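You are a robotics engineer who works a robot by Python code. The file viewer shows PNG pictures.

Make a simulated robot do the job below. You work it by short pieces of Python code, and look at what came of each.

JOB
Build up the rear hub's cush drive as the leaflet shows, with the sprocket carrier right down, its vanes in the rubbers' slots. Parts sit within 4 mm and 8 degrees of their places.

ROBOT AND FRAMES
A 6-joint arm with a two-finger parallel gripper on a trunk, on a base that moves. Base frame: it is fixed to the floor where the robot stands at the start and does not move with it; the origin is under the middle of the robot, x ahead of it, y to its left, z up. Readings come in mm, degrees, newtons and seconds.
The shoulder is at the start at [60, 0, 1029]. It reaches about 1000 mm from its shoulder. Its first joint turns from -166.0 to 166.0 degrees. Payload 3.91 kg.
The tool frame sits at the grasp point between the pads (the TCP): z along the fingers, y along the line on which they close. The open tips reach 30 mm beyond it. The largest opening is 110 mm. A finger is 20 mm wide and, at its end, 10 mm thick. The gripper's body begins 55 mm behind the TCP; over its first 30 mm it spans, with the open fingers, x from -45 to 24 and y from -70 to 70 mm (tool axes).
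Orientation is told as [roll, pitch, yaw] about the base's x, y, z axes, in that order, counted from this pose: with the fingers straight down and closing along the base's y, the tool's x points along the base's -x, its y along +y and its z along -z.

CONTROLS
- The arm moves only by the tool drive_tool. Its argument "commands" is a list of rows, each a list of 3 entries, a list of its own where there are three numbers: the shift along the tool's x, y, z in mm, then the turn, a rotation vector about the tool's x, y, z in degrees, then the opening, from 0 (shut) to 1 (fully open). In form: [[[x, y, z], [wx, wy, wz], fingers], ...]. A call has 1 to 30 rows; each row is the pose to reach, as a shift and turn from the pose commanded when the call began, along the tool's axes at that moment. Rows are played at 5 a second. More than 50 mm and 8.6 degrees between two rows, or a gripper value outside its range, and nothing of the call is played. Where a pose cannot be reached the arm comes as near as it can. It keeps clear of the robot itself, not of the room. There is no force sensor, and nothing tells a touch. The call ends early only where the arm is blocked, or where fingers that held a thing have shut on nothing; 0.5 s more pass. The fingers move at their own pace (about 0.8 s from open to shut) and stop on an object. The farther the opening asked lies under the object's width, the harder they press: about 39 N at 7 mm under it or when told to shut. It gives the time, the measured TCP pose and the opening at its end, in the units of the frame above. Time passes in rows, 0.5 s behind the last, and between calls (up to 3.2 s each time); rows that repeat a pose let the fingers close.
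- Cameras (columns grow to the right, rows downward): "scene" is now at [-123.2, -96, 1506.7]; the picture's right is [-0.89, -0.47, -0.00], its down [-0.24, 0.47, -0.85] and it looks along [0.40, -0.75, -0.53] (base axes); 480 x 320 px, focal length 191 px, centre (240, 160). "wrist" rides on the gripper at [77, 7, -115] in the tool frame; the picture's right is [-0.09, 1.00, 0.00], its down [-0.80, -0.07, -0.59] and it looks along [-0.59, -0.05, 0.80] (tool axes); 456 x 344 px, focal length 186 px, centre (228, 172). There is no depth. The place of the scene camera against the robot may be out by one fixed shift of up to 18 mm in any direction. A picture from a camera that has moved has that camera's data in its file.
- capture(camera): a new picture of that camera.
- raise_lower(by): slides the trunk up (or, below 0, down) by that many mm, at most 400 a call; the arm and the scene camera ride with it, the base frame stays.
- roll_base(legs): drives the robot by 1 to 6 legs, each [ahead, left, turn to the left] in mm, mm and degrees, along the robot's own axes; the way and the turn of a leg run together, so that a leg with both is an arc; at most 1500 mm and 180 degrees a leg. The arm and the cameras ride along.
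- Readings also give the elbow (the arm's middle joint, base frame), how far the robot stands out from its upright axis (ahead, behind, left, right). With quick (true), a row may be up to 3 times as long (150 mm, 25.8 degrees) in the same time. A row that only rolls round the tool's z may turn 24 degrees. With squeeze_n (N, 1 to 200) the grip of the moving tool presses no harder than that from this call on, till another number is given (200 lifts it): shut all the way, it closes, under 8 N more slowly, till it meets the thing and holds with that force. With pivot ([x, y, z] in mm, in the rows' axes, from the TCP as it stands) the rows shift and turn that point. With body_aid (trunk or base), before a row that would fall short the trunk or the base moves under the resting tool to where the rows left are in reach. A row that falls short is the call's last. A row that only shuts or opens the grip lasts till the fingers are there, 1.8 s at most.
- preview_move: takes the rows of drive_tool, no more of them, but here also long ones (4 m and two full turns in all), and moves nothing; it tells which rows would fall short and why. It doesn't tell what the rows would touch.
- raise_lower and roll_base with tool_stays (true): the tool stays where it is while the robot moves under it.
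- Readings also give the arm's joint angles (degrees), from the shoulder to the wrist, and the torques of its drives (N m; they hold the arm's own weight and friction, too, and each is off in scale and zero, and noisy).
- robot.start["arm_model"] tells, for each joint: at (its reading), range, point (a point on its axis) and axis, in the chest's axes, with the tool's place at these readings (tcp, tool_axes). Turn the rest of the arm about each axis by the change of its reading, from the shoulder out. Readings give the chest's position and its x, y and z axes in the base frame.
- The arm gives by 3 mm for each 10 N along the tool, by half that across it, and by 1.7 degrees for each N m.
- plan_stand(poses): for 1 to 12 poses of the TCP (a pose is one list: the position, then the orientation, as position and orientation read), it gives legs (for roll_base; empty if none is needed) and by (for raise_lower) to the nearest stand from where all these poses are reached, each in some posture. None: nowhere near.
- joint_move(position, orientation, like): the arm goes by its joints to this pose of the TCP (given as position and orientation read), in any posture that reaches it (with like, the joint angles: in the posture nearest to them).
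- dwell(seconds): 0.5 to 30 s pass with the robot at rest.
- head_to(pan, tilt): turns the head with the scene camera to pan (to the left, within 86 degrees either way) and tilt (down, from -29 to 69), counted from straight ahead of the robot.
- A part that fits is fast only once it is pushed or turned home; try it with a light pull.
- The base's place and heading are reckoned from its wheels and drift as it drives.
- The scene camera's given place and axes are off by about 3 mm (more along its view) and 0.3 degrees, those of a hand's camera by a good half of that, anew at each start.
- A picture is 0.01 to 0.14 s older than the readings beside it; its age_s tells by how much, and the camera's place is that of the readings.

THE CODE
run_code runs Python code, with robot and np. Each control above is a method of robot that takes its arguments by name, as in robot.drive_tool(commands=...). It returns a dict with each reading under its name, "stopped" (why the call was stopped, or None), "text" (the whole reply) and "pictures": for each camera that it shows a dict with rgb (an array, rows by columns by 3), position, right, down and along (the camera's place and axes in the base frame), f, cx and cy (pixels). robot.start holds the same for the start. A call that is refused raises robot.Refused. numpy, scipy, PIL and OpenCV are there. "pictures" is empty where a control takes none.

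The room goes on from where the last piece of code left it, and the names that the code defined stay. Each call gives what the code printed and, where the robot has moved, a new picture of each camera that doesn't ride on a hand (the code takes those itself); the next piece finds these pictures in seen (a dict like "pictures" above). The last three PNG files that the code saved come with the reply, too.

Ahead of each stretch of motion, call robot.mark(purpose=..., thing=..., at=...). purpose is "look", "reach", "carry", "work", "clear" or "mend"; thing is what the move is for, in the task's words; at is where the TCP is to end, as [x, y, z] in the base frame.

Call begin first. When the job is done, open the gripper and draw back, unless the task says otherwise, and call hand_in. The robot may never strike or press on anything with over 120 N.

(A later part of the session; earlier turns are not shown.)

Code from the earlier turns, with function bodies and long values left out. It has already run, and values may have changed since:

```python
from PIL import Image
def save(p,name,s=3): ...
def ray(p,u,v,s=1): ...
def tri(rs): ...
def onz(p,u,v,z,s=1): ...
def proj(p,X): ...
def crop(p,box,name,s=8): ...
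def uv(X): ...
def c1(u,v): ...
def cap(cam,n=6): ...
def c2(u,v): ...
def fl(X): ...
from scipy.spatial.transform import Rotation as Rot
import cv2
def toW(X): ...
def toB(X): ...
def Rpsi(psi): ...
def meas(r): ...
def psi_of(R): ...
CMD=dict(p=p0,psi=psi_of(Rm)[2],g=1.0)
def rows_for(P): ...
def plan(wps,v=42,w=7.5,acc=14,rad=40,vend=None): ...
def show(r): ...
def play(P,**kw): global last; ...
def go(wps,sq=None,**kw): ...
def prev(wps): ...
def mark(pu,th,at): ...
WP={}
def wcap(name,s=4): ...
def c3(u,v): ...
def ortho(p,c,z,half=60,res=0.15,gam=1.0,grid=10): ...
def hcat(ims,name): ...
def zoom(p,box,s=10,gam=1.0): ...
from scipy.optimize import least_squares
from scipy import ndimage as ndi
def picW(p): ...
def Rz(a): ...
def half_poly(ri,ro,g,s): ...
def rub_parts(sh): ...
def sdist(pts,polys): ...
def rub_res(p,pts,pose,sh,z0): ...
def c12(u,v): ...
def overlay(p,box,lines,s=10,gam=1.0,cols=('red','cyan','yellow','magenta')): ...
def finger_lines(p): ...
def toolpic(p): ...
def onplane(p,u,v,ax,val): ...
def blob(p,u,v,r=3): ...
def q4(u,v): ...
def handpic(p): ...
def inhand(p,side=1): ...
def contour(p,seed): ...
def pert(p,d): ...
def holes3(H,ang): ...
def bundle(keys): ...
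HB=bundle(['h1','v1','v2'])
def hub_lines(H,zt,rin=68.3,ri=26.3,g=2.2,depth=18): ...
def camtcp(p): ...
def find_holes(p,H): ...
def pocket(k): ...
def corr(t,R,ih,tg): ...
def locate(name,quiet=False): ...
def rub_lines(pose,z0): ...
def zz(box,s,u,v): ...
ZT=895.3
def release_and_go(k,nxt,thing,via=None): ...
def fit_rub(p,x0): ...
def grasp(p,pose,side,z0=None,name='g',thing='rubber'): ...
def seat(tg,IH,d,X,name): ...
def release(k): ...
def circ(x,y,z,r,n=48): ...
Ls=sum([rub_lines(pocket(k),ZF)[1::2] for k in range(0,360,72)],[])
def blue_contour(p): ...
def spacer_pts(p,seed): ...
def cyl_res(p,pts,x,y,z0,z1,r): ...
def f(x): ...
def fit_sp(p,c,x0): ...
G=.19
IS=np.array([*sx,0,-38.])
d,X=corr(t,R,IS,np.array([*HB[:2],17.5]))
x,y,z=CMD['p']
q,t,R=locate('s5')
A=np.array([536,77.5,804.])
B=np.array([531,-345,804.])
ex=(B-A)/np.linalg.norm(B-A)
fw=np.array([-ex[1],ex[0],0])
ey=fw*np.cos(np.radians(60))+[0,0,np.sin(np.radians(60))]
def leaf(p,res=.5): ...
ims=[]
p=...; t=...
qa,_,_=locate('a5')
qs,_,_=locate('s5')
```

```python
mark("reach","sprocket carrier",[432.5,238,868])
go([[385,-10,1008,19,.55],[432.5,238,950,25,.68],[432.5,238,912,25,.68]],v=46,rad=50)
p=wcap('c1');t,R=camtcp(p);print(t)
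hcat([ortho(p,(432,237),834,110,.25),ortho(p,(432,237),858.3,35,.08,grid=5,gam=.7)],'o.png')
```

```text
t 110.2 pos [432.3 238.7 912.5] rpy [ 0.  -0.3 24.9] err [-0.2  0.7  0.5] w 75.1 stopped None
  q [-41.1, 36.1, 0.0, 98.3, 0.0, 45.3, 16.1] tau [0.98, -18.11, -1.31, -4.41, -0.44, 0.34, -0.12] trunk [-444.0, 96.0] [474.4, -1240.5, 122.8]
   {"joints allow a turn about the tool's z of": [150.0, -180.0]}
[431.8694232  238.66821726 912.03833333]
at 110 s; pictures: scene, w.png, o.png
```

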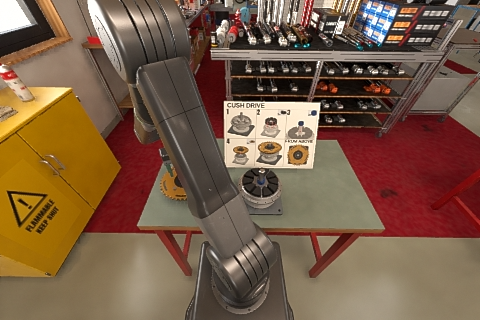

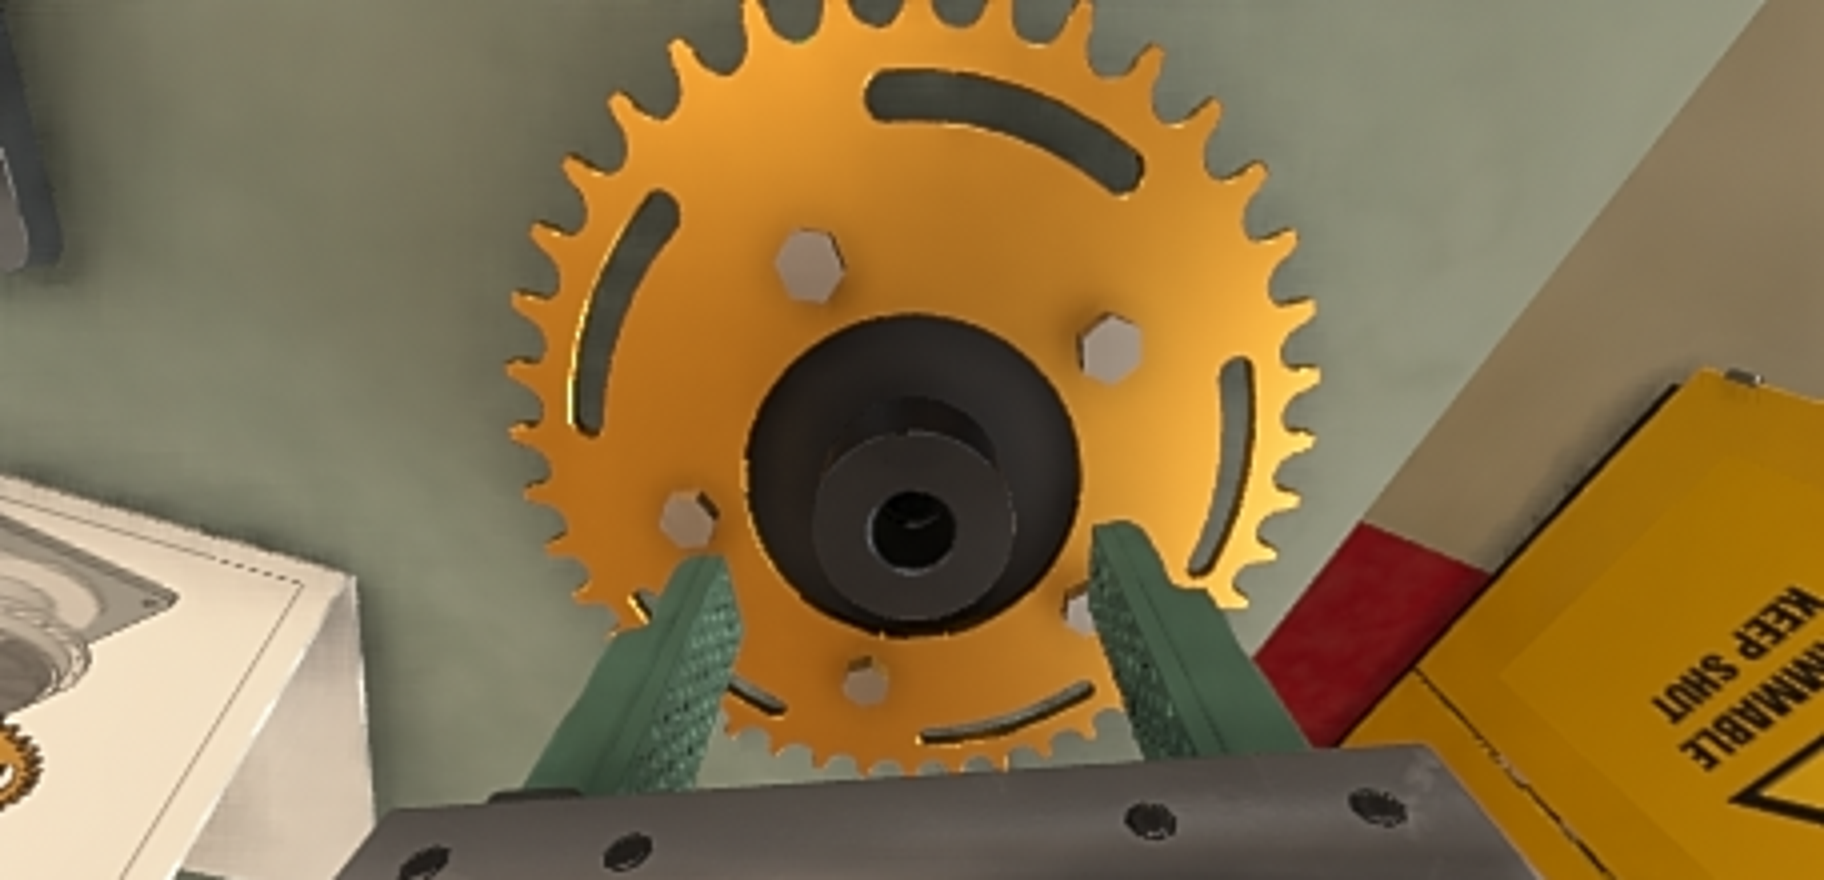

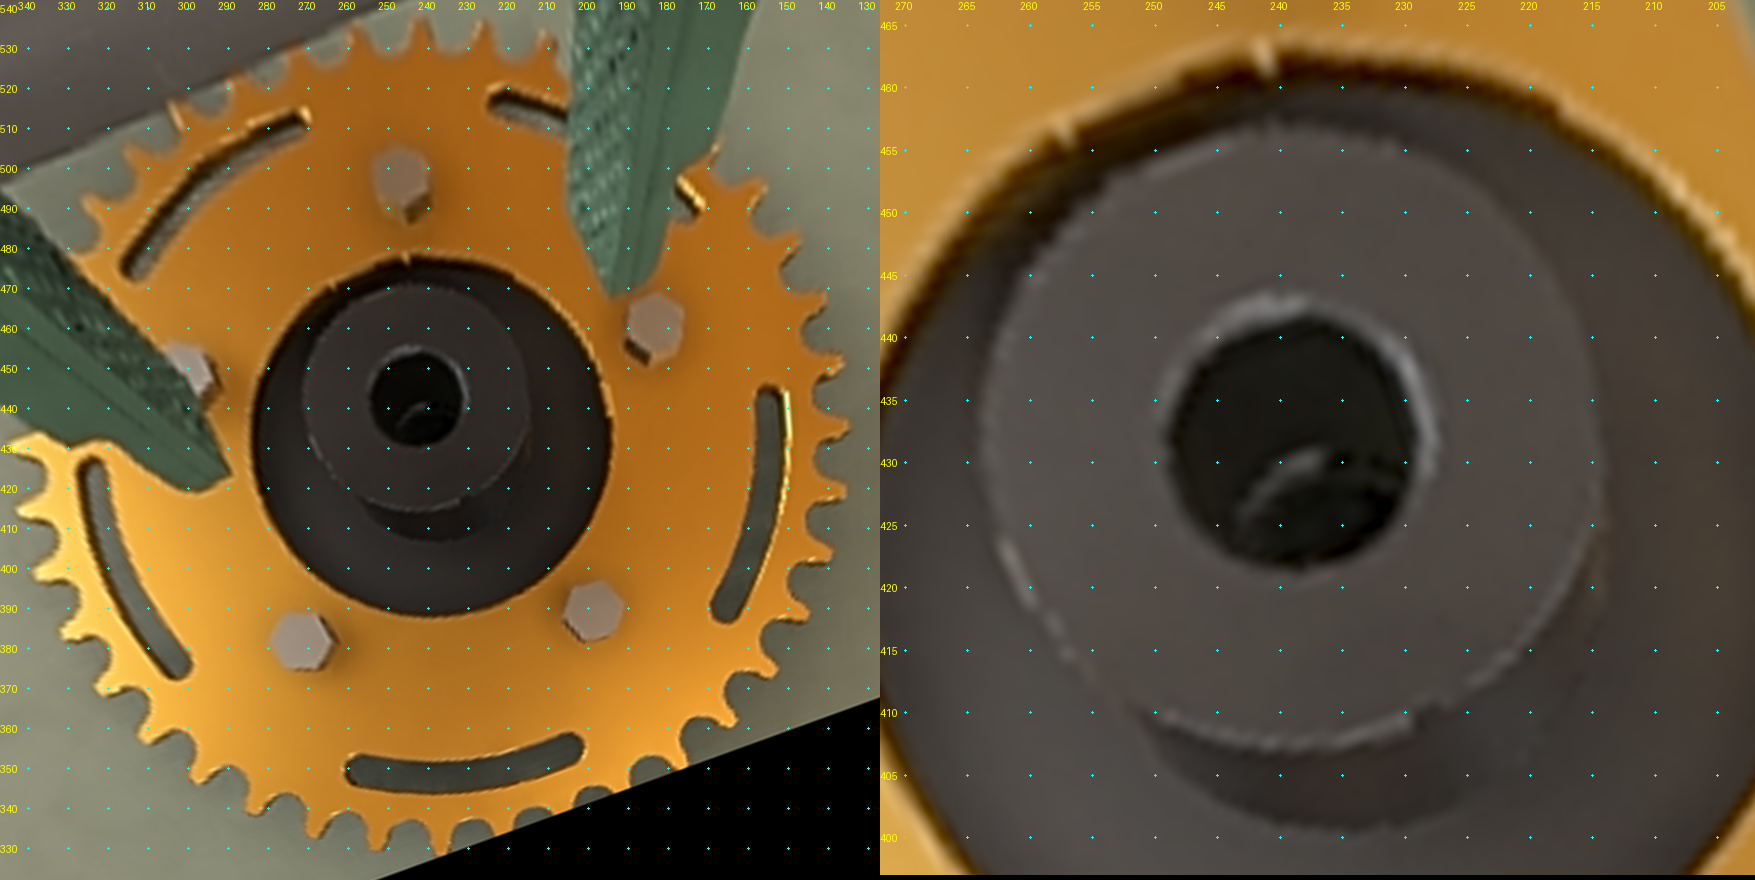

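```python
S6=picW(cap('scene'))
def bolts3(x,r=60.,tilt=(0,0)):
    a=np.radians(x[3]+72*np.arange(5));P=np.c_[r*np.cos(a),r*np.sin(a),0*a]
    return P@Rot.from_rotvec([tilt[0],tilt[1],0],degrees=True).as_matrix().T+x[:3]
def find_bolts(p,x0):
    I=[];B=[]
    for i,X in enumerate(bolts3(np.array(x0,float))):
        a=np.asarray(ortho(p,X[:2],X[2],14,.2,grid=0),float)
        m=(a[...,2]>.55*a[...,0])&(a[...,0]>a[...,1])&(a[...,0]>85)
        m=ndi.binary_opening(m,iterations=6);lab,n=ndi.label(m);l=lab[70,70]
        if l==0:continue
        mm=lab==l;ar=mm.sum()*.04
        if not 125<ar<200: print('skip',i,ar);continue
        r_,c_=ndi.center_of_mass(mm);I.append(i);B.append(proj(p,[X[0]+14-(r_+.5)*.2,X[1]+14-(c_+.5)*.2,X[2]]))
    return I,np.array(B)
def fit_car(p,x0):
    I,B=find_bolts(p,x0)
    s=least_squares(lambda x:(proj(p,bolts3(x)[I])-B).ravel(),np.array(x0,float))
    s2=least_squares(lambda x:np.r_[(proj(p,bolts3(x[:4],60,x[4:])[I])-B).ravel(),x[4:]*.01],np.r_[s.x,0,0])
    print('carrier',I,s.x.round(2),np.sqrt(np.mean(s.fun**2)).round(2),'with tilt',s2.x.round(2));return s.x
CA=fit_car(WP['c1'],[432,238.7,839.5,6])
t,R=camtcp(WP['c1'])
x,y=CMD['p'][:2]+CA[:2]-t[:2];z=868;ps=24;G=.35
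mark("reach","sprocket carrier",[x,y,z])
r=play(list(plan([[x,y,z+15,ps,.62],[x,y,z,ps,.6]],vend=8,rad=6))+[[x,y,z,ps,G]]);assert 45<r['width']<52
p=wcap('c2');IC=fit_car(handpic(p),[0,0,-28.5,CA[3]-ps]);print(camtcp(p)[0])
```

```text
skip 0 93.4
skip 1 85.52
skip 4 122.52
carrier [2, 3] [432.64 239.24 841.29   5.91] 0.0 with tilt [432.64 239.24 841.29   5.91   0.     0.  ]
t 112.1 pos [433.3 239.6 867.8] rpy [-0.2  0.2 24. ] err [-0.   1.  -0.2] w 50.1 stopped None
  q [-41.2, 41.5, 0.0, 99.1, -0.1, 39.5, 17.3] tau [0.91, -20.59, -1.3, -2.99, -0.38, 0.28, -0.26] trunk [-444.0, 96.0] [474.4, -1240.5, 122.8]
   {"joints allow a turn about the tool's z of": [150.0, -190.0]}
skip 0 34.08
skip 4 112.24000000000001
carrier [2, 3] [  0.15  -0.29 -26.45 -18.03] 0.0 with tilt [  0.15  -0.29 -26.45 -18.03   0.     0.  ]
[433.17953747 239.0878838  866.82312319]
at 112 s; pictures: scene, w.png
```

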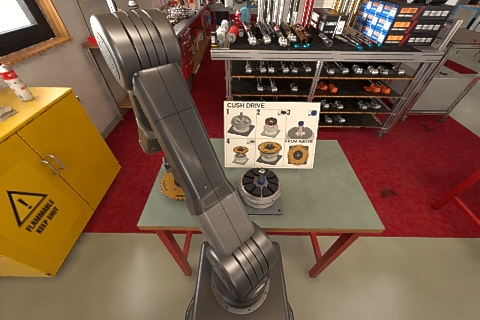

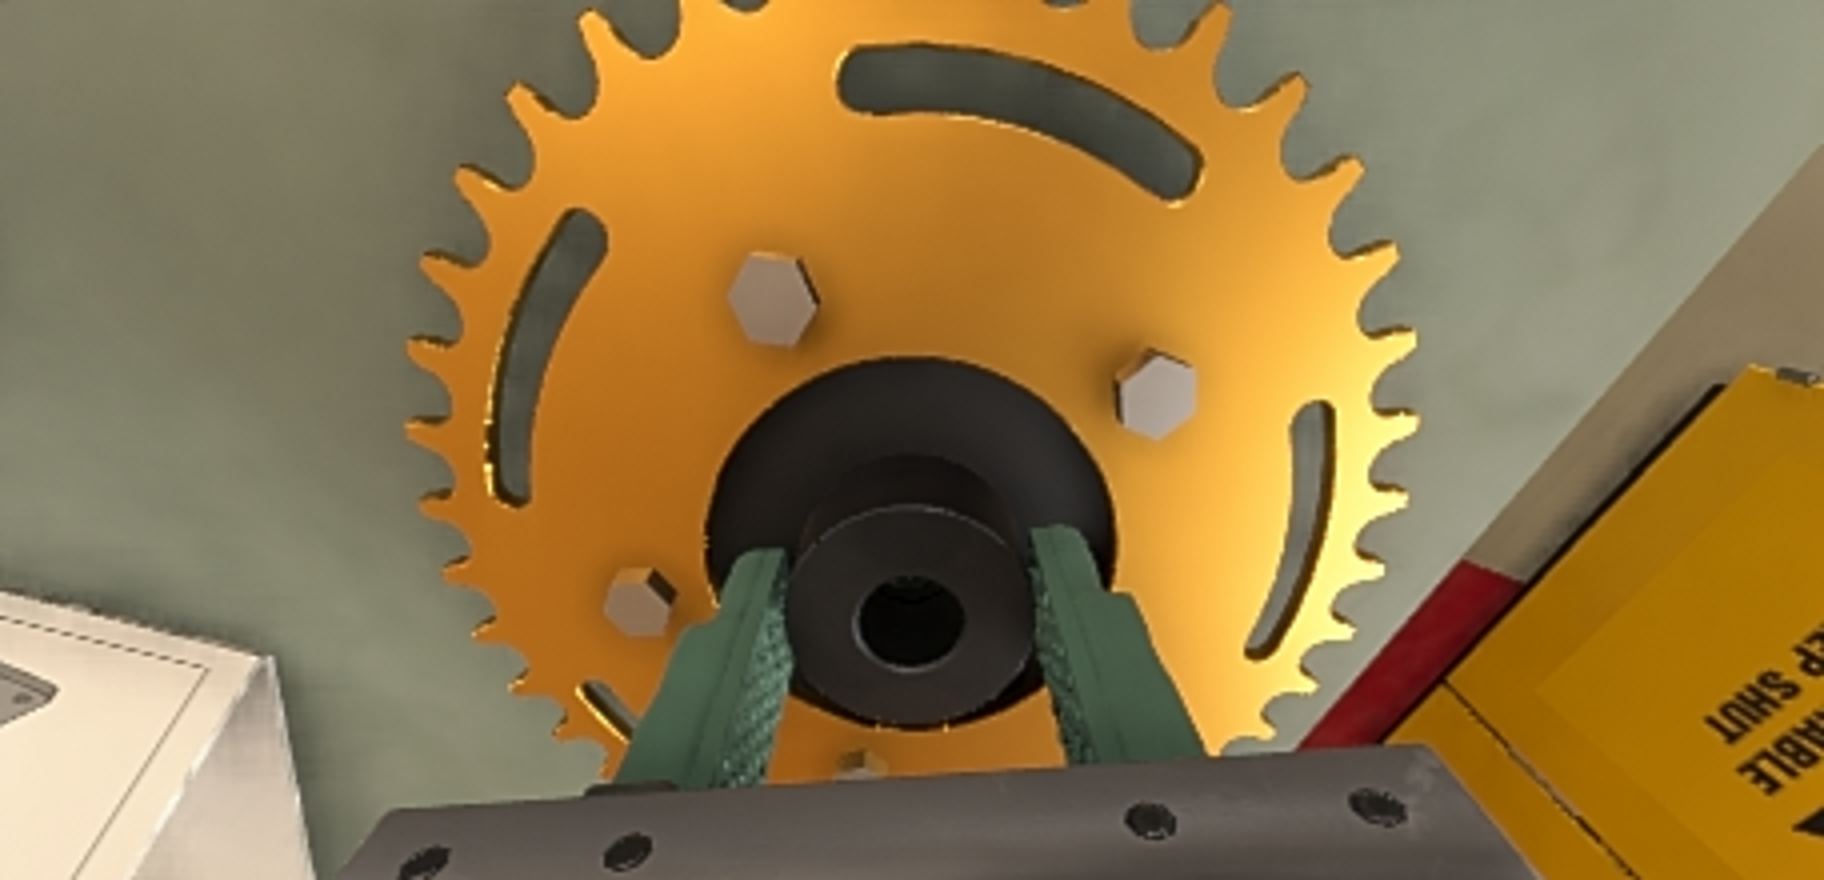

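```python
LA=np.array([536,77.5,804.]);nL=np.cross(ex,ey)
def visible(p,X):
    m=proj(p,X);t,R=camtcp(p);o=p['position'];dd=X-o;Y=o+dd*((t[2]-33-o[2])/dd[:,2])[:,None]
    edge=np.where(m[:,0]<97,199+(97-m[:,0])*1.15,199-(m[:,0]-97)*.062)-4
    return (m[:,0]>4)&(m[:,0]<451)&(m[:,1]>4)&(m[:,1]<edge)&(np.linalg.norm(Y[:,:2]-t[:2],axis=1)>112)
uu,vv=np.meshgrid(np.arange(2,423,1.5),np.arange(2,300,1.5));uu=uu.ravel();vv=vv.ravel()
def LX(pl): return LA+uu[:,None]*ex+vv[:,None]*ey+(pl[0]+pl[1]*(uu-300)/100+pl[2]*(vv-100)/100)[:,None]*nL
def gimg(p,s):
    return ndi.gaussian_filter(np.asarray(p['rgb'],float).mean(2),s)
def samp(G_,p,X):
    m=proj(p,X);return ndi.map_coordinates(G_,[m[:,1],m[:,0]],order=1)
REF={k:locate(k)[0] for k in('s5','s3','s4','e5','e3','h1','h4')}
def nres(a,b): return (a-a.mean())/a.std()-(b-b.mean())/b.std()
PL=np.zeros(3)
for sg in (2.5,1.2):
    Gs={k:gimg(REF[k],sg) for k in REF};X0=LX(PL);ms={k:visible(REF['s5'],X0)&visible(REF[k],X0) for k in('s4','e5','e3','h1','h4')}
    s=least_squares(lambda pl:np.concatenate([nres(samp(Gs['s5'],REF['s5'],LX(pl)[m]),samp(Gs[k],REF[k],LX(pl)[m])) for k,m in ms.items()]),PL+.01,diff_step=None,x_scale=1.);PL=s.x
print('plane',PL,np.std(s.fun))
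def locate_leaf(p,ref='s5'):
    X0=LX(PL);m=visible(REF[ref],X0)&visible(p,X0);X0=X0[m];d=np.zeros(6)
    for sg in(2,1):
        a=samp(gimg(REF[ref],sg),REF[ref],X0);G_=gimg(p,sg)
        s=least_squares(lambda d:np.r_[nres(a,samp(G_,pert(p,d),X0))*120/np.sqrt(len(a)),d[:3]/1.8,d[3:]/.07],d);d=s.x
    q=pert(p,d);t,R=camtcp(q);print('leaf',len(a),'corr',d.round(2),'tcp',t.round(2),psi_of(R).round(2),'cmd',p['cmd'].round(2));return q,t,R
for k in('s3','s4','e5','e3'):
    locate_leaf(WP[k]);print('   holes:',camtcp(REF[k])[0].round(2))
x,y,z=CMD['p']
mark("carry","sprocket carrier onto the axle",[*HB[:2],952])
go([[x,y,z+90,24,G],[400,90,1048,20,G],[374.2,-76.3,1050,17.5,G],[374.2,-76.3,1040,17.5,G]],rad=50,v=38,acc=10)
p=wcap('c3');q,t,R=locate_leaf(p);IC=fit_car(handpic(p),IC)
```

```text
holes [110 130 150 170 190 210 230 250 270 290] corr [-0.14 -1.54  0.17 -0.06 -0.   -0.06] rms 0.18
tcp vis [ 374.69  -78.74 1008.94] [ 0.13  0.01 17.51] cam [ 374.82  -76.99 1008.79] cmd [ 373.98  -76.43 1008.     17.5 ]
holes [110 130 150 170 190 210 230 250 270 290] corr [-0.12 -1.4   1.06 -0.05  0.   -0.02] rms 0.18
tcp vis [ 374.44  -78.15 1009.75] [ 0.1  -0.   17.45] cam [ 374.56  -76.63 1008.71] cmd [ 374.88  -75.94 1009.     17.5 ]
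holes [130 150 170 190 210 230 250 270] corr [ 0.01 -1.07  0.46 -0.02 -0.01  0.02] rms 0.26
tcp vis [373.89 -78.8  933.53] [ 0.11 -0.06 17.56] cam [373.86 -77.71 933.06] cmd [373.98 -76.43 932.85  17.5 ]
holes [130 150 170 190 210 230 250 270 290 310] corr [ 0.29 -0.53  0.13 -0.04 -0.01  0.04] rms 0.2
tcp vis [ 387.99 -126.36 1004.2 ] [-0.1  -0.26 17.48] cam [ 387.69 -125.81 1004.07] cmd [ 389.13 -124.02 1003.     17.29]
holes [150 170 190 210 230 250 270 290] corr [ 0.62 -1.66  1.01  0.01 -0.01 -0.02] rms 0.06
tcp vis [ 389.14 -125.76  966.86] [-0.01 -0.18 17.39] cam [ 388.49 -124.08  965.83] cmd [ 389.22 -122.93  966.     17.49]
holes [130 150 170 190 210 230 250 270 290] corr [-0.18  0.16 -0.06  0.02  0.02  0.03] rms 0.11
tcp vis [ 334.9   -50.12 1025.95] [ 0.04 -0.16 54.18] cam [ 335.15  -50.33 1026.01] cmd [ 336.7  -49.2 1025.    54. ]
holes [110 130 150 170 190 210 230 250 270 290] corr [-0.17 -2.    0.67 -0.04  0.02  0.03] rms 0.19
tcp vis [ 334.38  -50.08 1004.26] [-0.1  -0.2  53.61] cam [ 334.63  -48.02 1003.65] cmd [ 334.85  -46.81 1003.     53.47]
plane [14.25669504 -7.73086054 -0.18055456] 0.0740434719222763
leaf 7117 corr [ 0.12 -1.39  0.48 -0.04  0.02  0.01] tcp [ 374.64  -78.09 1009.15] [ 0.12  0.01 17.49] cmd [ 374.88  -75.94 1009.     17.5 ]
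   holes: [ 374.44  -78.15 1009.75]
leaf 4673 corr [ 0.37 -1.48  0.47  0.04  0.03  0.01] tcp [374.18 -79.11 933.51] [ 0.18 -0.04 17.55] cmd [373.98 -76.43 932.85  17.5 ]
   holes: [373.89 -78.8  933.53]
leaf 2925 corr [-0.59  0.51  1.09 -0.05  0.01  0.  ] tcp [ 387.07 -125.39 1005.13] [-0.1  -0.24 17.44] cmd [ 389.13 -124.02 1003.     17.29]
   holes: [ 387.99 -126.36 1004.2 ]
leaf 3445 corr [ 0.26 -1.24  0.79 -0.01 -0.   -0.04] tcp [ 388.77 -125.38  966.63] [-0.02 -0.17 17.37] cmd [ 389.22 -122.93  966.     17.49]
   holes: [ 389.14 -125.76  966.86]
t 115.5 pos [ 375.4  -75.7 1039.3] rpy [-0.2 -0.1 17.9] err [ 1.2  0.6 -0.7] w 50.1 stopped None
  q [2.0, 9.7, 0.0, 108.8, -0.2, 61.4, -19.8] tau [0.3, -12.23, -1.79, -8.99, -1.12, 0.49, -0.14] trunk [-444.0, 96.0] [474.4, -1240.5, 122.8]
   {"joints allow a turn about the tool's z of": [190.0, -150.0]}
leaf 6171 corr [-1.75 -2.63 -0.36 -0.04  0.02 -0.03] tcp [ 374.64  -78.67 1039.65] [-0.17  0.01 17.84] cmd [ 374.2  -76.3 1040.    17.5]
skip 0 374.68
skip 4 114.88
carrier [2, 3] [  0.12  -0.38 -26.38 -18.06] 0.0 with tilt [  0.12  -0.38 -26.38 -18.06   0.     0.  ]
at 116 s; pictures: scene, w.png
```

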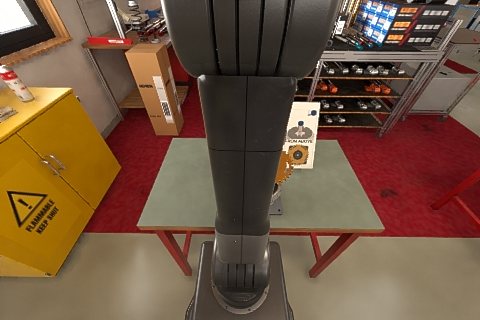

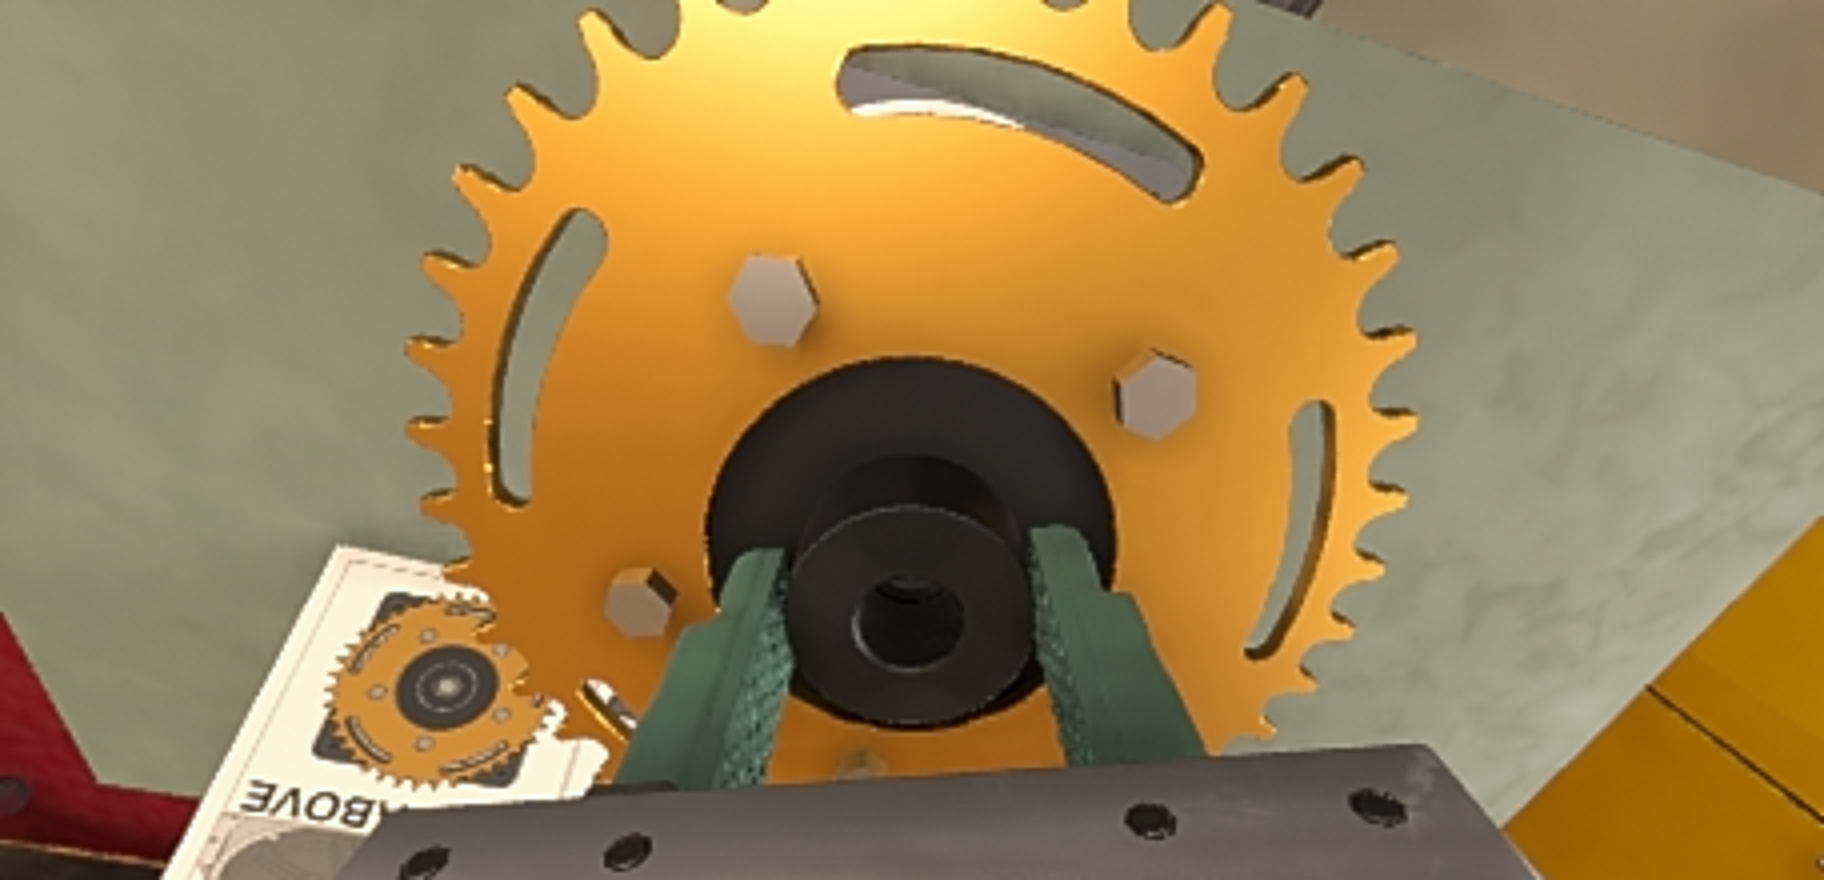

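```python
x,y,ps=373.5,-76.2,17.25
play([[x,y,z_,ps,G] for z_ in (1033,1023,1014,1008,1003,999)])
p=wcap('c4');q,t,R=locate_leaf(p);IC=fit_car(handpic(p),IC)
overlay(q,(90,0,370,200),[circ(*HB[:2],963.3,7.5),circ(*HB[:2],878.2,86)],6,.6).save('w.png')
```

```text
t 117.1 pos [ 374.   -76.8 1000.2] rpy [-0.1  0.1 17.4] err [ 0.5 -0.6  1.2] w 50.1 stopped None
  q [2.1, 13.9, 0.0, 112.4, -0.2, 53.7, -19.3] tau [0.88, -14.21, -1.46, -7.5, -0.97, 0.39, -0.14] trunk [-444.0, 96.0] [474.4, -1240.5, 122.8]
   {"joints allow a turn about the tool's z of": [190.0, -150.0]}
leaf 6740 corr [ 0.32 -1.39  0.37 -0.05  0.05  0.02] tcp [374.21 -79.2  999.55] [-0.11  0.1  17.33] cmd [373.5  -76.2  999.    17.25]
skip 0 397.56
skip 4 117.0
carrier [2, 3] [  0.11  -0.39 -26.34 -18.08] 0.0 with tilt [  0.11  -0.39 -26.34 -18.08   0.     0.  ]
at 117 s; pictures: scene, w.png
```

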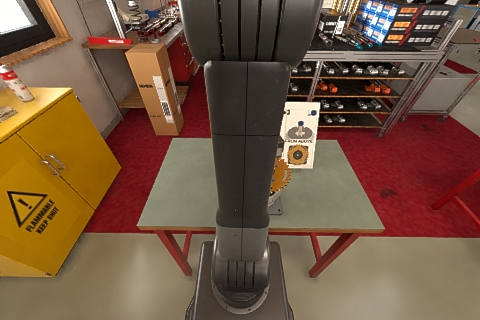

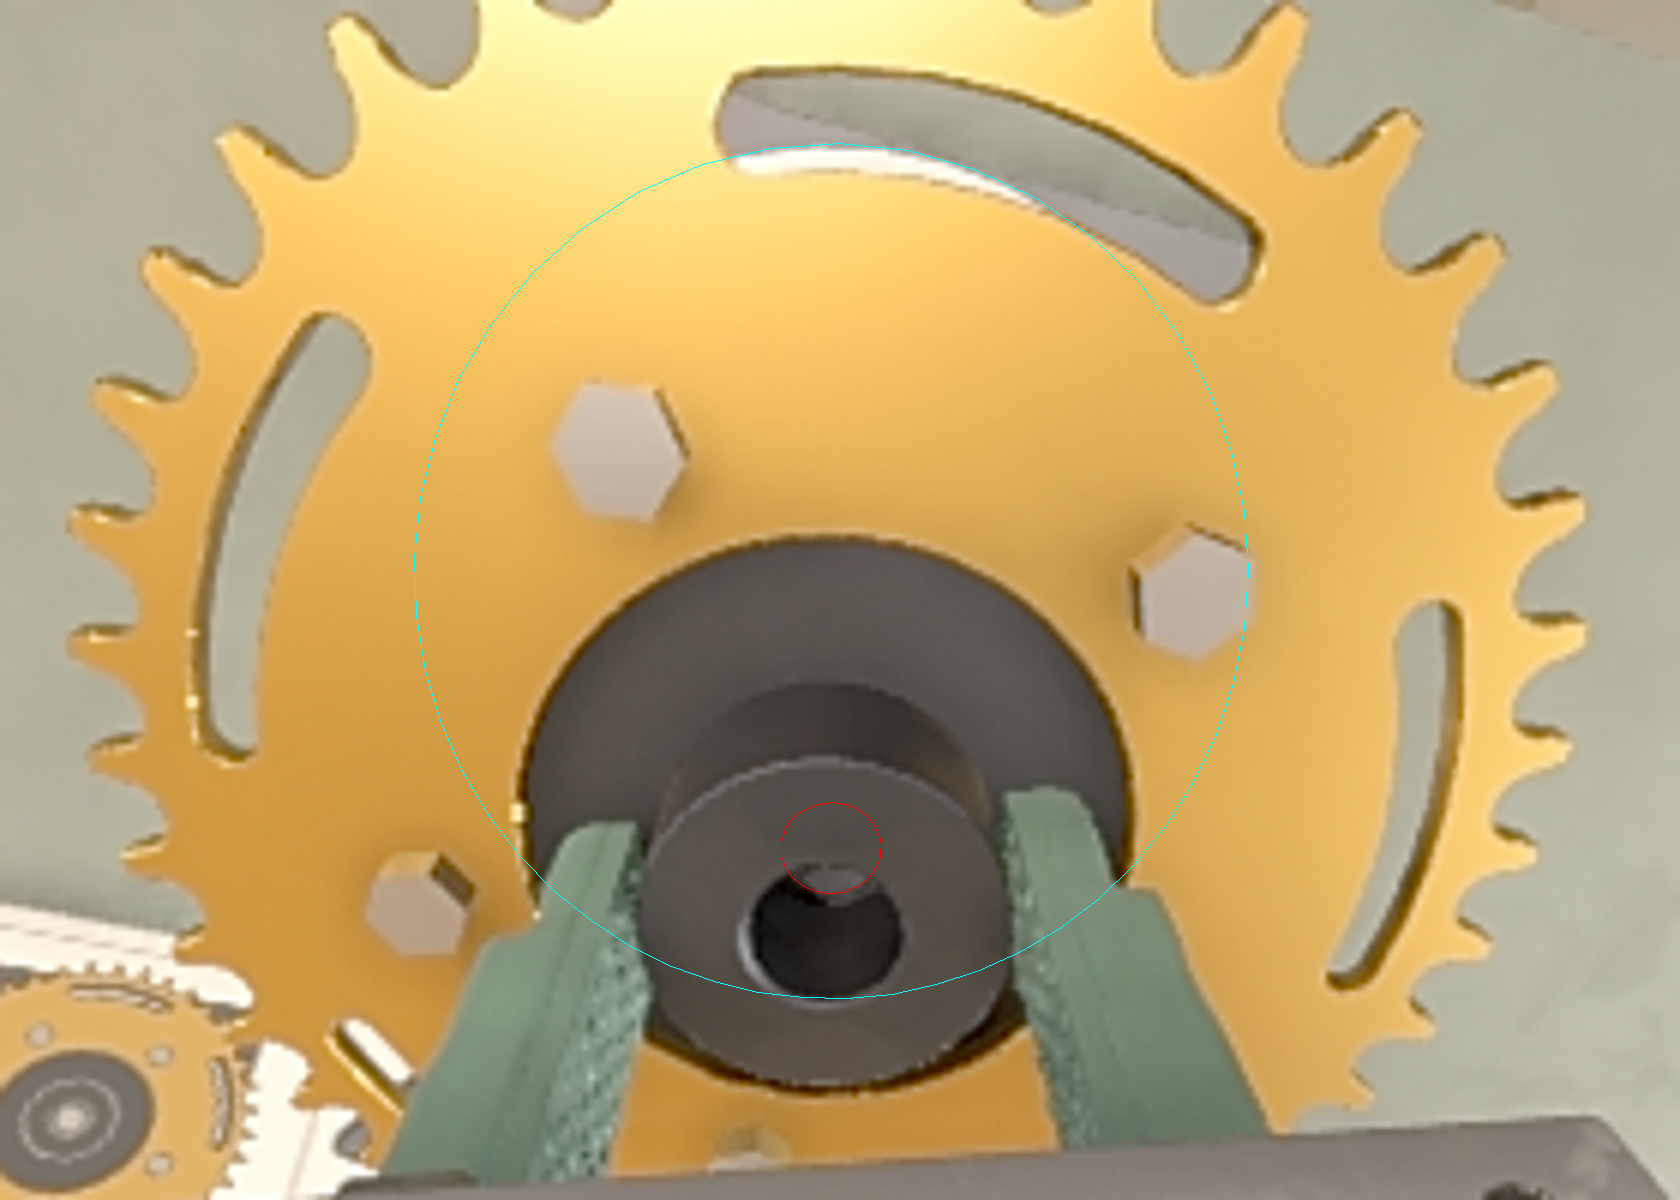

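```python
x,y,ps=373.5,-75.9,17.4
play([[x,y,z_,ps,G] for z_ in (992,983,976,972,968,964)])
p=wcap('c5');q,t,R=locate_leaf(p);IC=fit_car(handpic(p),IC)
overlay(q,(90,0,370,200),[circ(*HB[:2],963.3,7.5),circ(*HB[:2],878.2,86)],6,.6).save('w.png')
```

```text
t 118.9 pos [373.6 -76.6 964.5] rpy [-0.1  0.1 17.4] err [ 0.1 -0.7  0.5] w 50.1 stopped None
  q [2.1, 18.2, 0.0, 115.1, -0.2, 46.7, -19.3] tau [0.7, -14.96, -1.58, -6.78, -0.88, 0.46, -0.17] trunk [-444.0, 96.0] [474.4, -1240.5, 122.8]
   {"joints allow a turn about the tool's z of": [190.0, -150.0]}
leaf 5657 corr [-0.18 -2.    0.97  0.03  0.02 -0.02] tcp [374.16 -79.03 964.47] [-0.19  0.09 17.31] cmd [373.5 -75.9 964.   17.4]
skip 4 111.48
carrier [2, 3] [  0.09  -0.42 -26.29 -18.1 ] 0.0 with tilt [  0.09  -0.42 -26.29 -18.1    0.     0.  ]
at 119 s; pictures: scene, w.png
```

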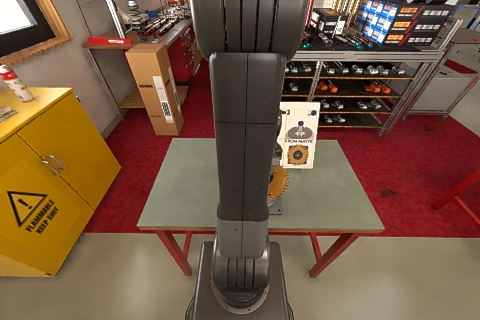

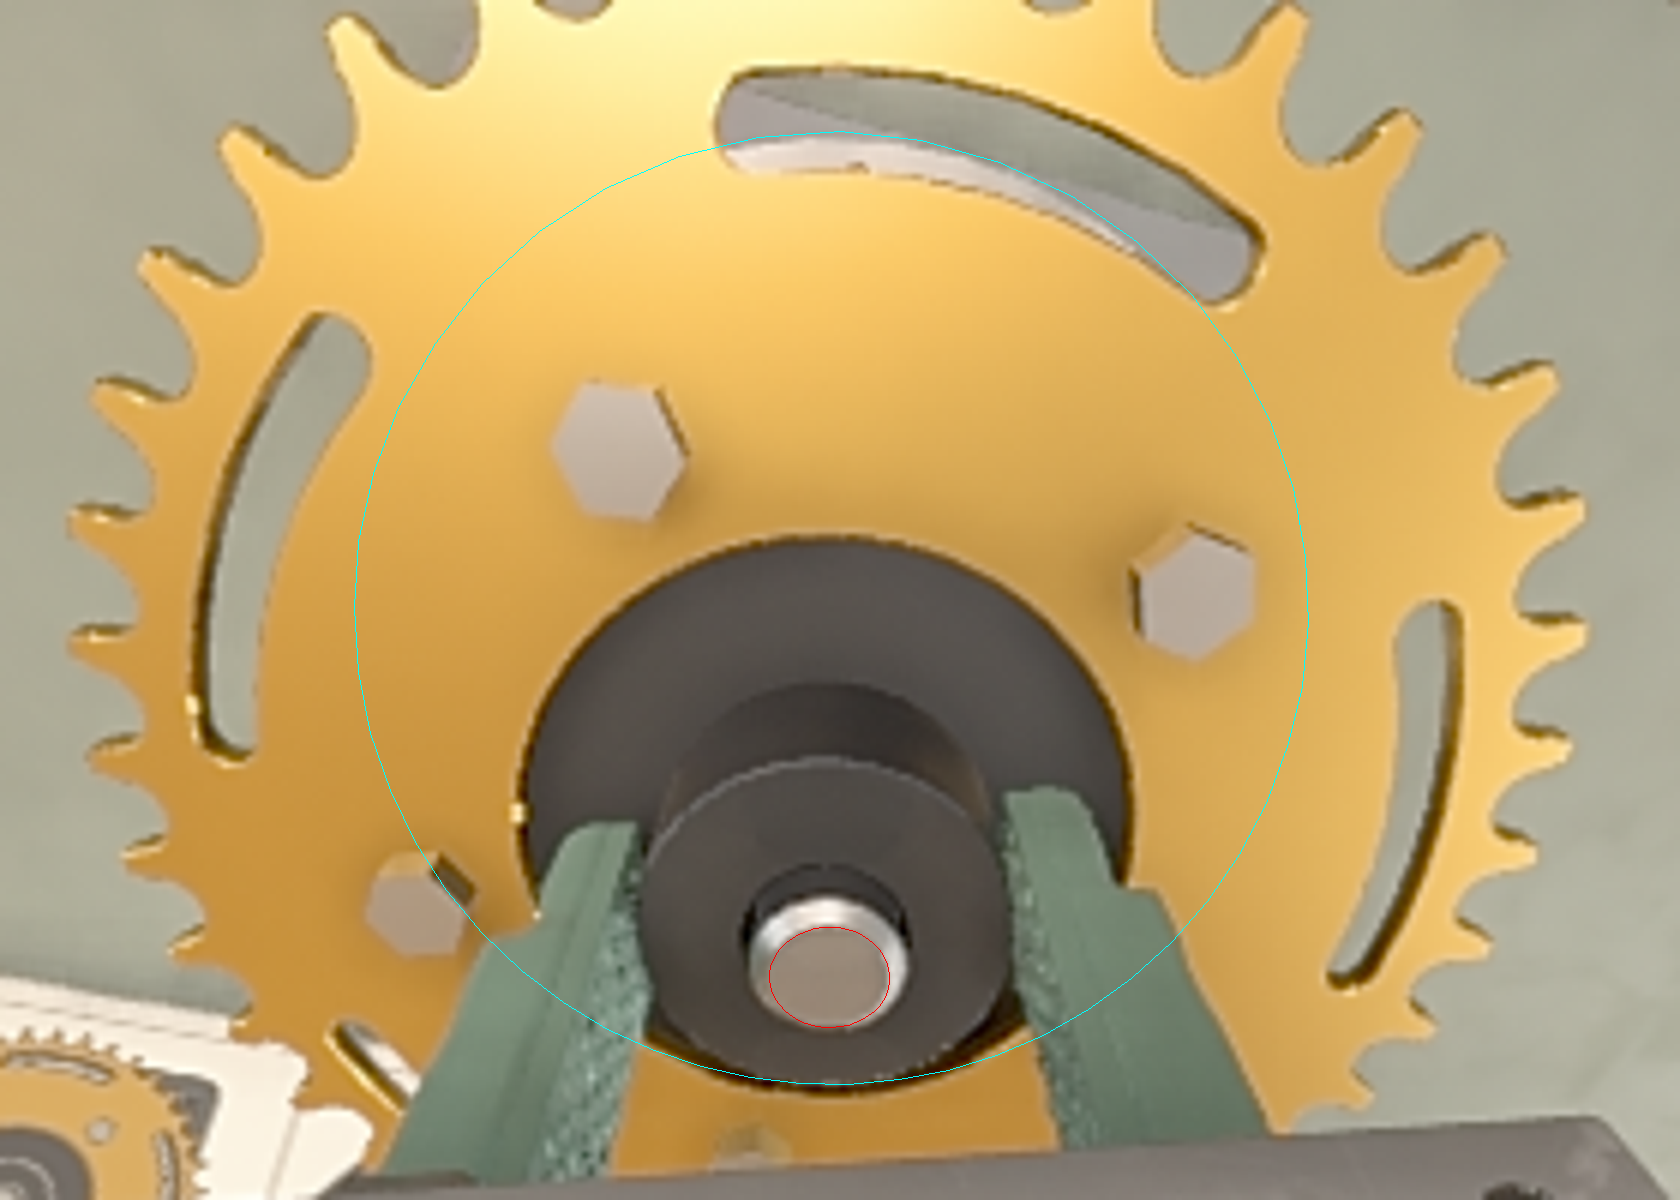

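```python
mark("work","press the sprocket carrier right down",[*HB[:2],952])
play([[x,y,z_,ps,G] for z_ in (959,954,950,947)])
p=wcap('c6');q,t,R=locate_leaf(p);locate_leaf(p,'s4');IC=fit_car(handpic(p),IC)
overlay(q,(90,0,370,200),[circ(*HB[:2],963.3,7.5),circ(*HB[:2],878.2,86)],6,.6).save('w.png')
```

```text
t 119.8 pos [373.8 -75.2 956.4] rpy [-0.2  0.  17.4] err [0.3 0.7 9.4] w 50.1 stopped None
  q [2.0, 19.5, 0.0, 115.4, -0.2, 45.1, -19.2] tau [1.2, -5.55, -1.3, -0.96, 0.33, -0.03, -0.19] trunk [-444.0, 96.0] [474.4, -1240.5, 122.8]
   {"joints allow a turn about the tool's z of": [190.0, -150.0]}
leaf 5453 corr [ 0.5  -2.35  1.8   0.01 -0.   -0.02] tcp [374.76 -78.75 957.69] [-0.16  0.02 17.36] cmd [373.5 -75.9 947.   17.4]
leaf 5337 corr [-0.5  -1.57  2.13 -0.05 -0.05  0.01] tcp [373.85 -78.04 958.07] [-0.23 -0.01 17.39] cmd [373.5 -75.9 947.   17.4]
skip 4 110.04
carrier [2, 3] [  0.1   -0.4  -26.29 -18.08] 0.0 with tilt [  0.1   -0.4  -26.29 -18.08   0.     0.  ]
at 120 s; pictures: scene, w.png
```

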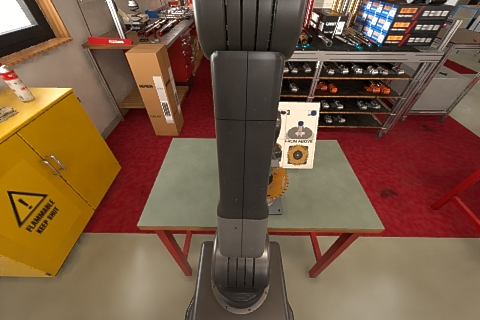

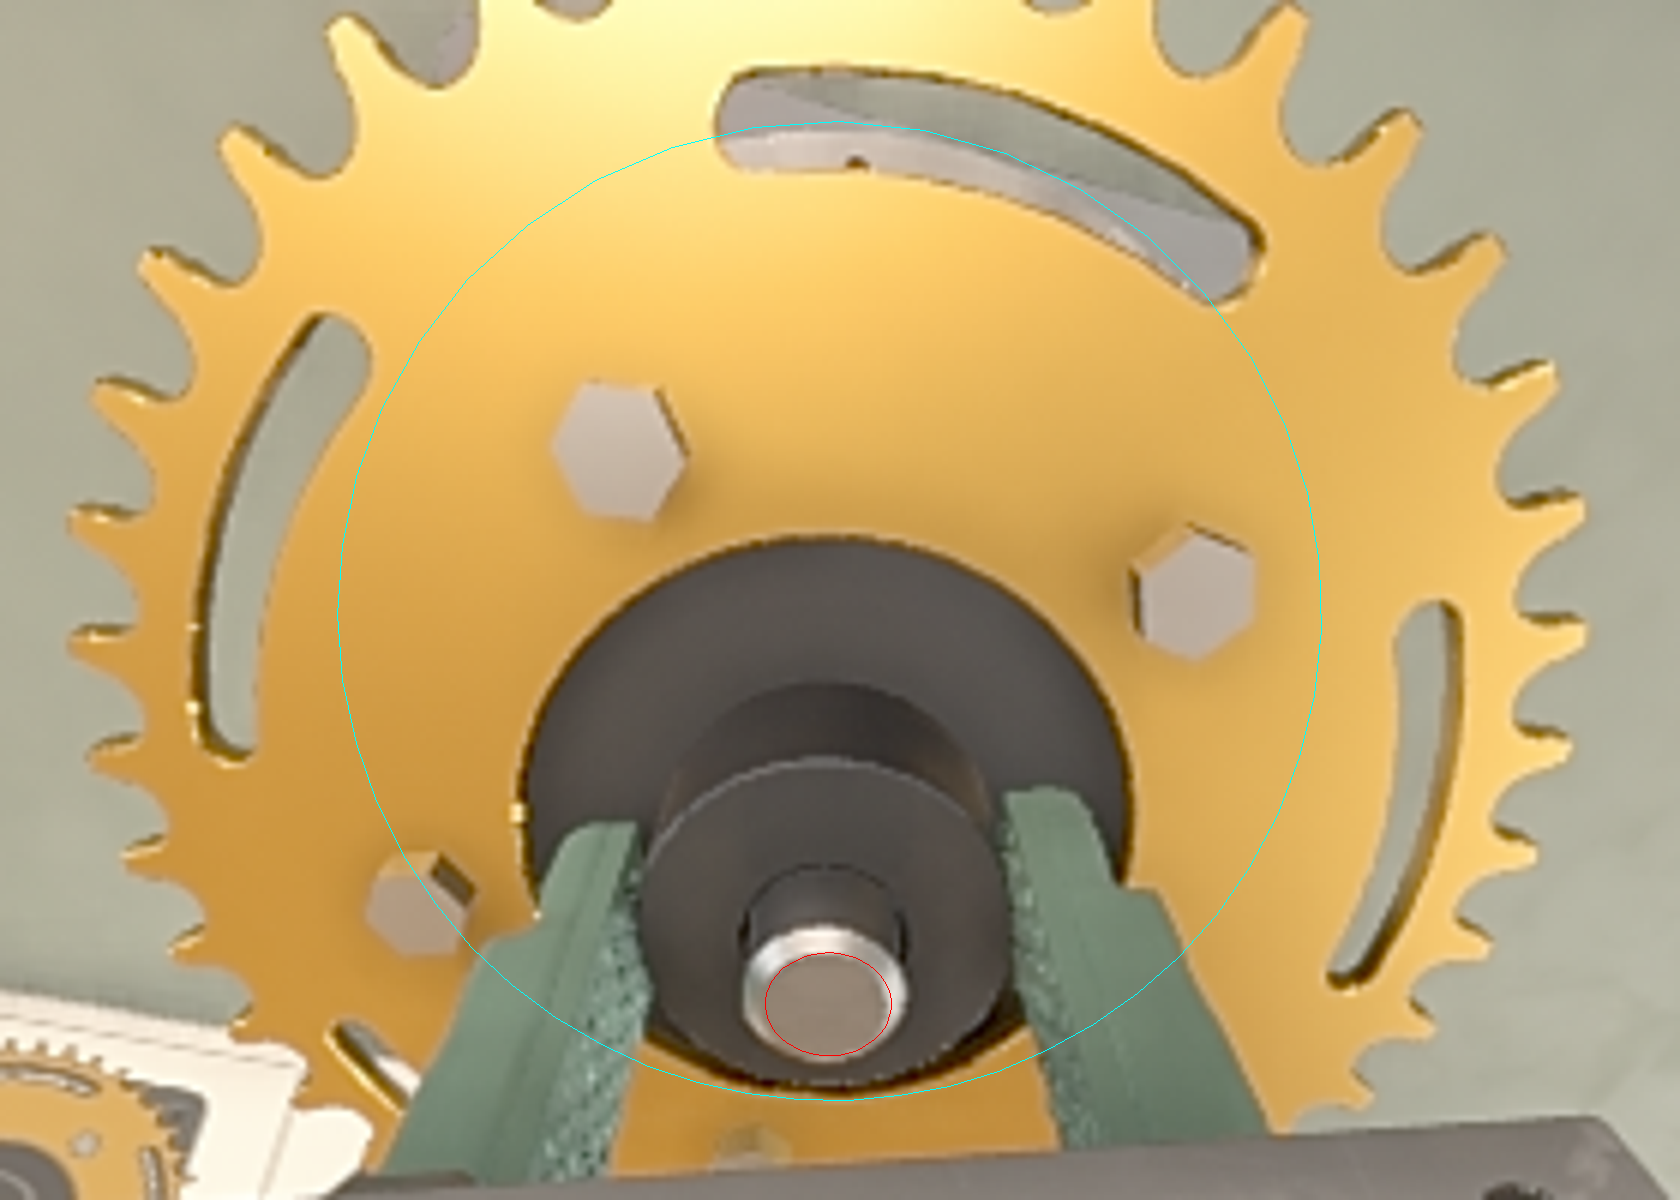

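```python
def leafz(p,u0,u1,v0,v1,res):
    u=np.arange(u0,u1,res);v=np.arange(v1,v0,-res);X=LA+u[None,:,None]*ex+v[:,None,None]*ey
    m=proj(p,X).astype(np.float32)
    return Image.fromarray(np.clip(cv2.remap(np.asarray(p['rgb'],np.float32),m[...,0],m[...,1],cv2.INTER_CUBIC),0,255).astype(np.uint8))
leafz(WP['d3'],150,280,5,135,.11).save('z.png')
```

```text
at 120 s; pictures: z.png
```

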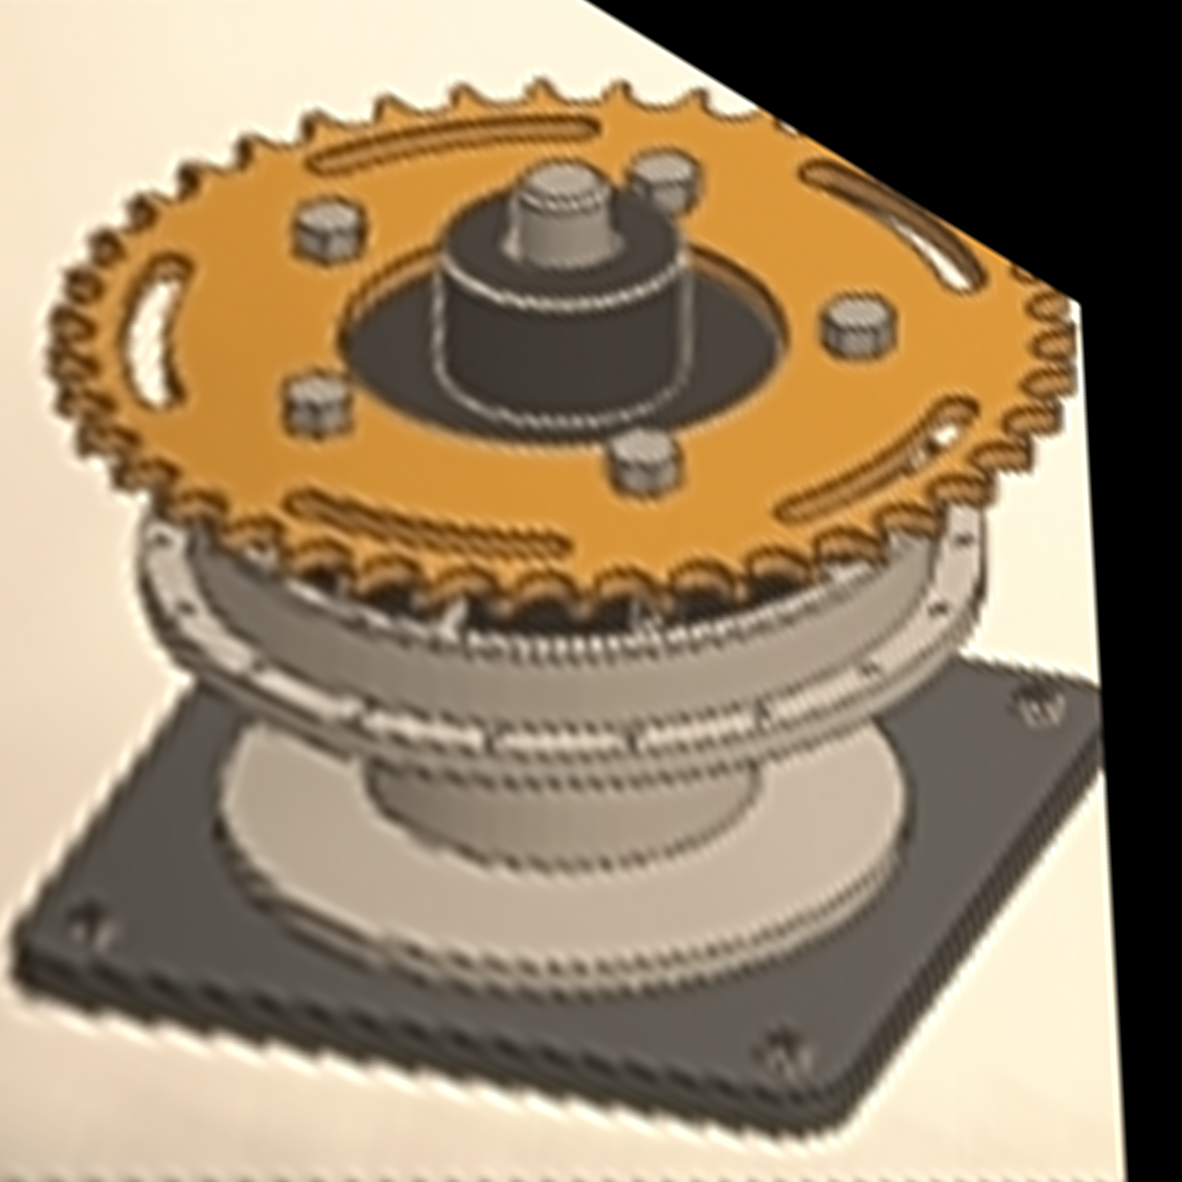

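```python
mark("clear","sprocket carrier",[360,-76,1090])
play([[x,y,955,ps,G],[x,y,956.5,ps,.62],[x,y,956.5,ps,.66],[x,y,966,ps,.8],[x,y,990,ps,1],[x-2,y,1025,ps,1],[x-8,y,1060,ps,1],[x-12,y,1081,ps,1],[360,y,1090,ps,1]])
p=wcap('f1');q,t,R=locate_leaf(p)
CF=fit_car(q,[*HB[:2],931,-.5]);print('hub',HB.round(2))
hcat([ortho(q,HB[:2],924,115,.3,grid=20),ortho(q,HB[:2],948.5,35,.1,grid=5,gam=.7)],'o.png')
```

```text
t 122.0 pos [ 360.1  -76.  1090.6] rpy [-0.1  0.1 17.4] err [ 0.1 -0.1  0.6] w 109.6 stopped None
  q [2.0, 3.7, 0.0, 105.4, -0.1, 71.0, -19.4] tau [1.16, -7.13, -1.35, -7.14, -0.55, 0.37, -0.19] trunk [-444.0, 96.0] [474.4, -1240.4, 122.8]
   {"joints allow a turn about the tool's z of": [190.0, -150.0]}
leaf 4414 corr [-2.76  0.75  2.43 -0.15  0.05 -0.03] tcp [ 357.16  -75.38 1092.8 ] [-0.22  0.19 17.34] cmd [ 360.   -75.9 1090.    17.4]
skip 0 45.800000000000004
skip 1 112.88
skip 4 95.72
carrier [2, 3] [371.86 -76.76 931.86  -0.75] 0.0 with tilt [371.86 -76.76 931.86  -0.75   0.     0.  ]
hub [373.88 -78.94 878.22  -0.51  80.96]
at 122 s; pictures: scene, w.png, o.png
```

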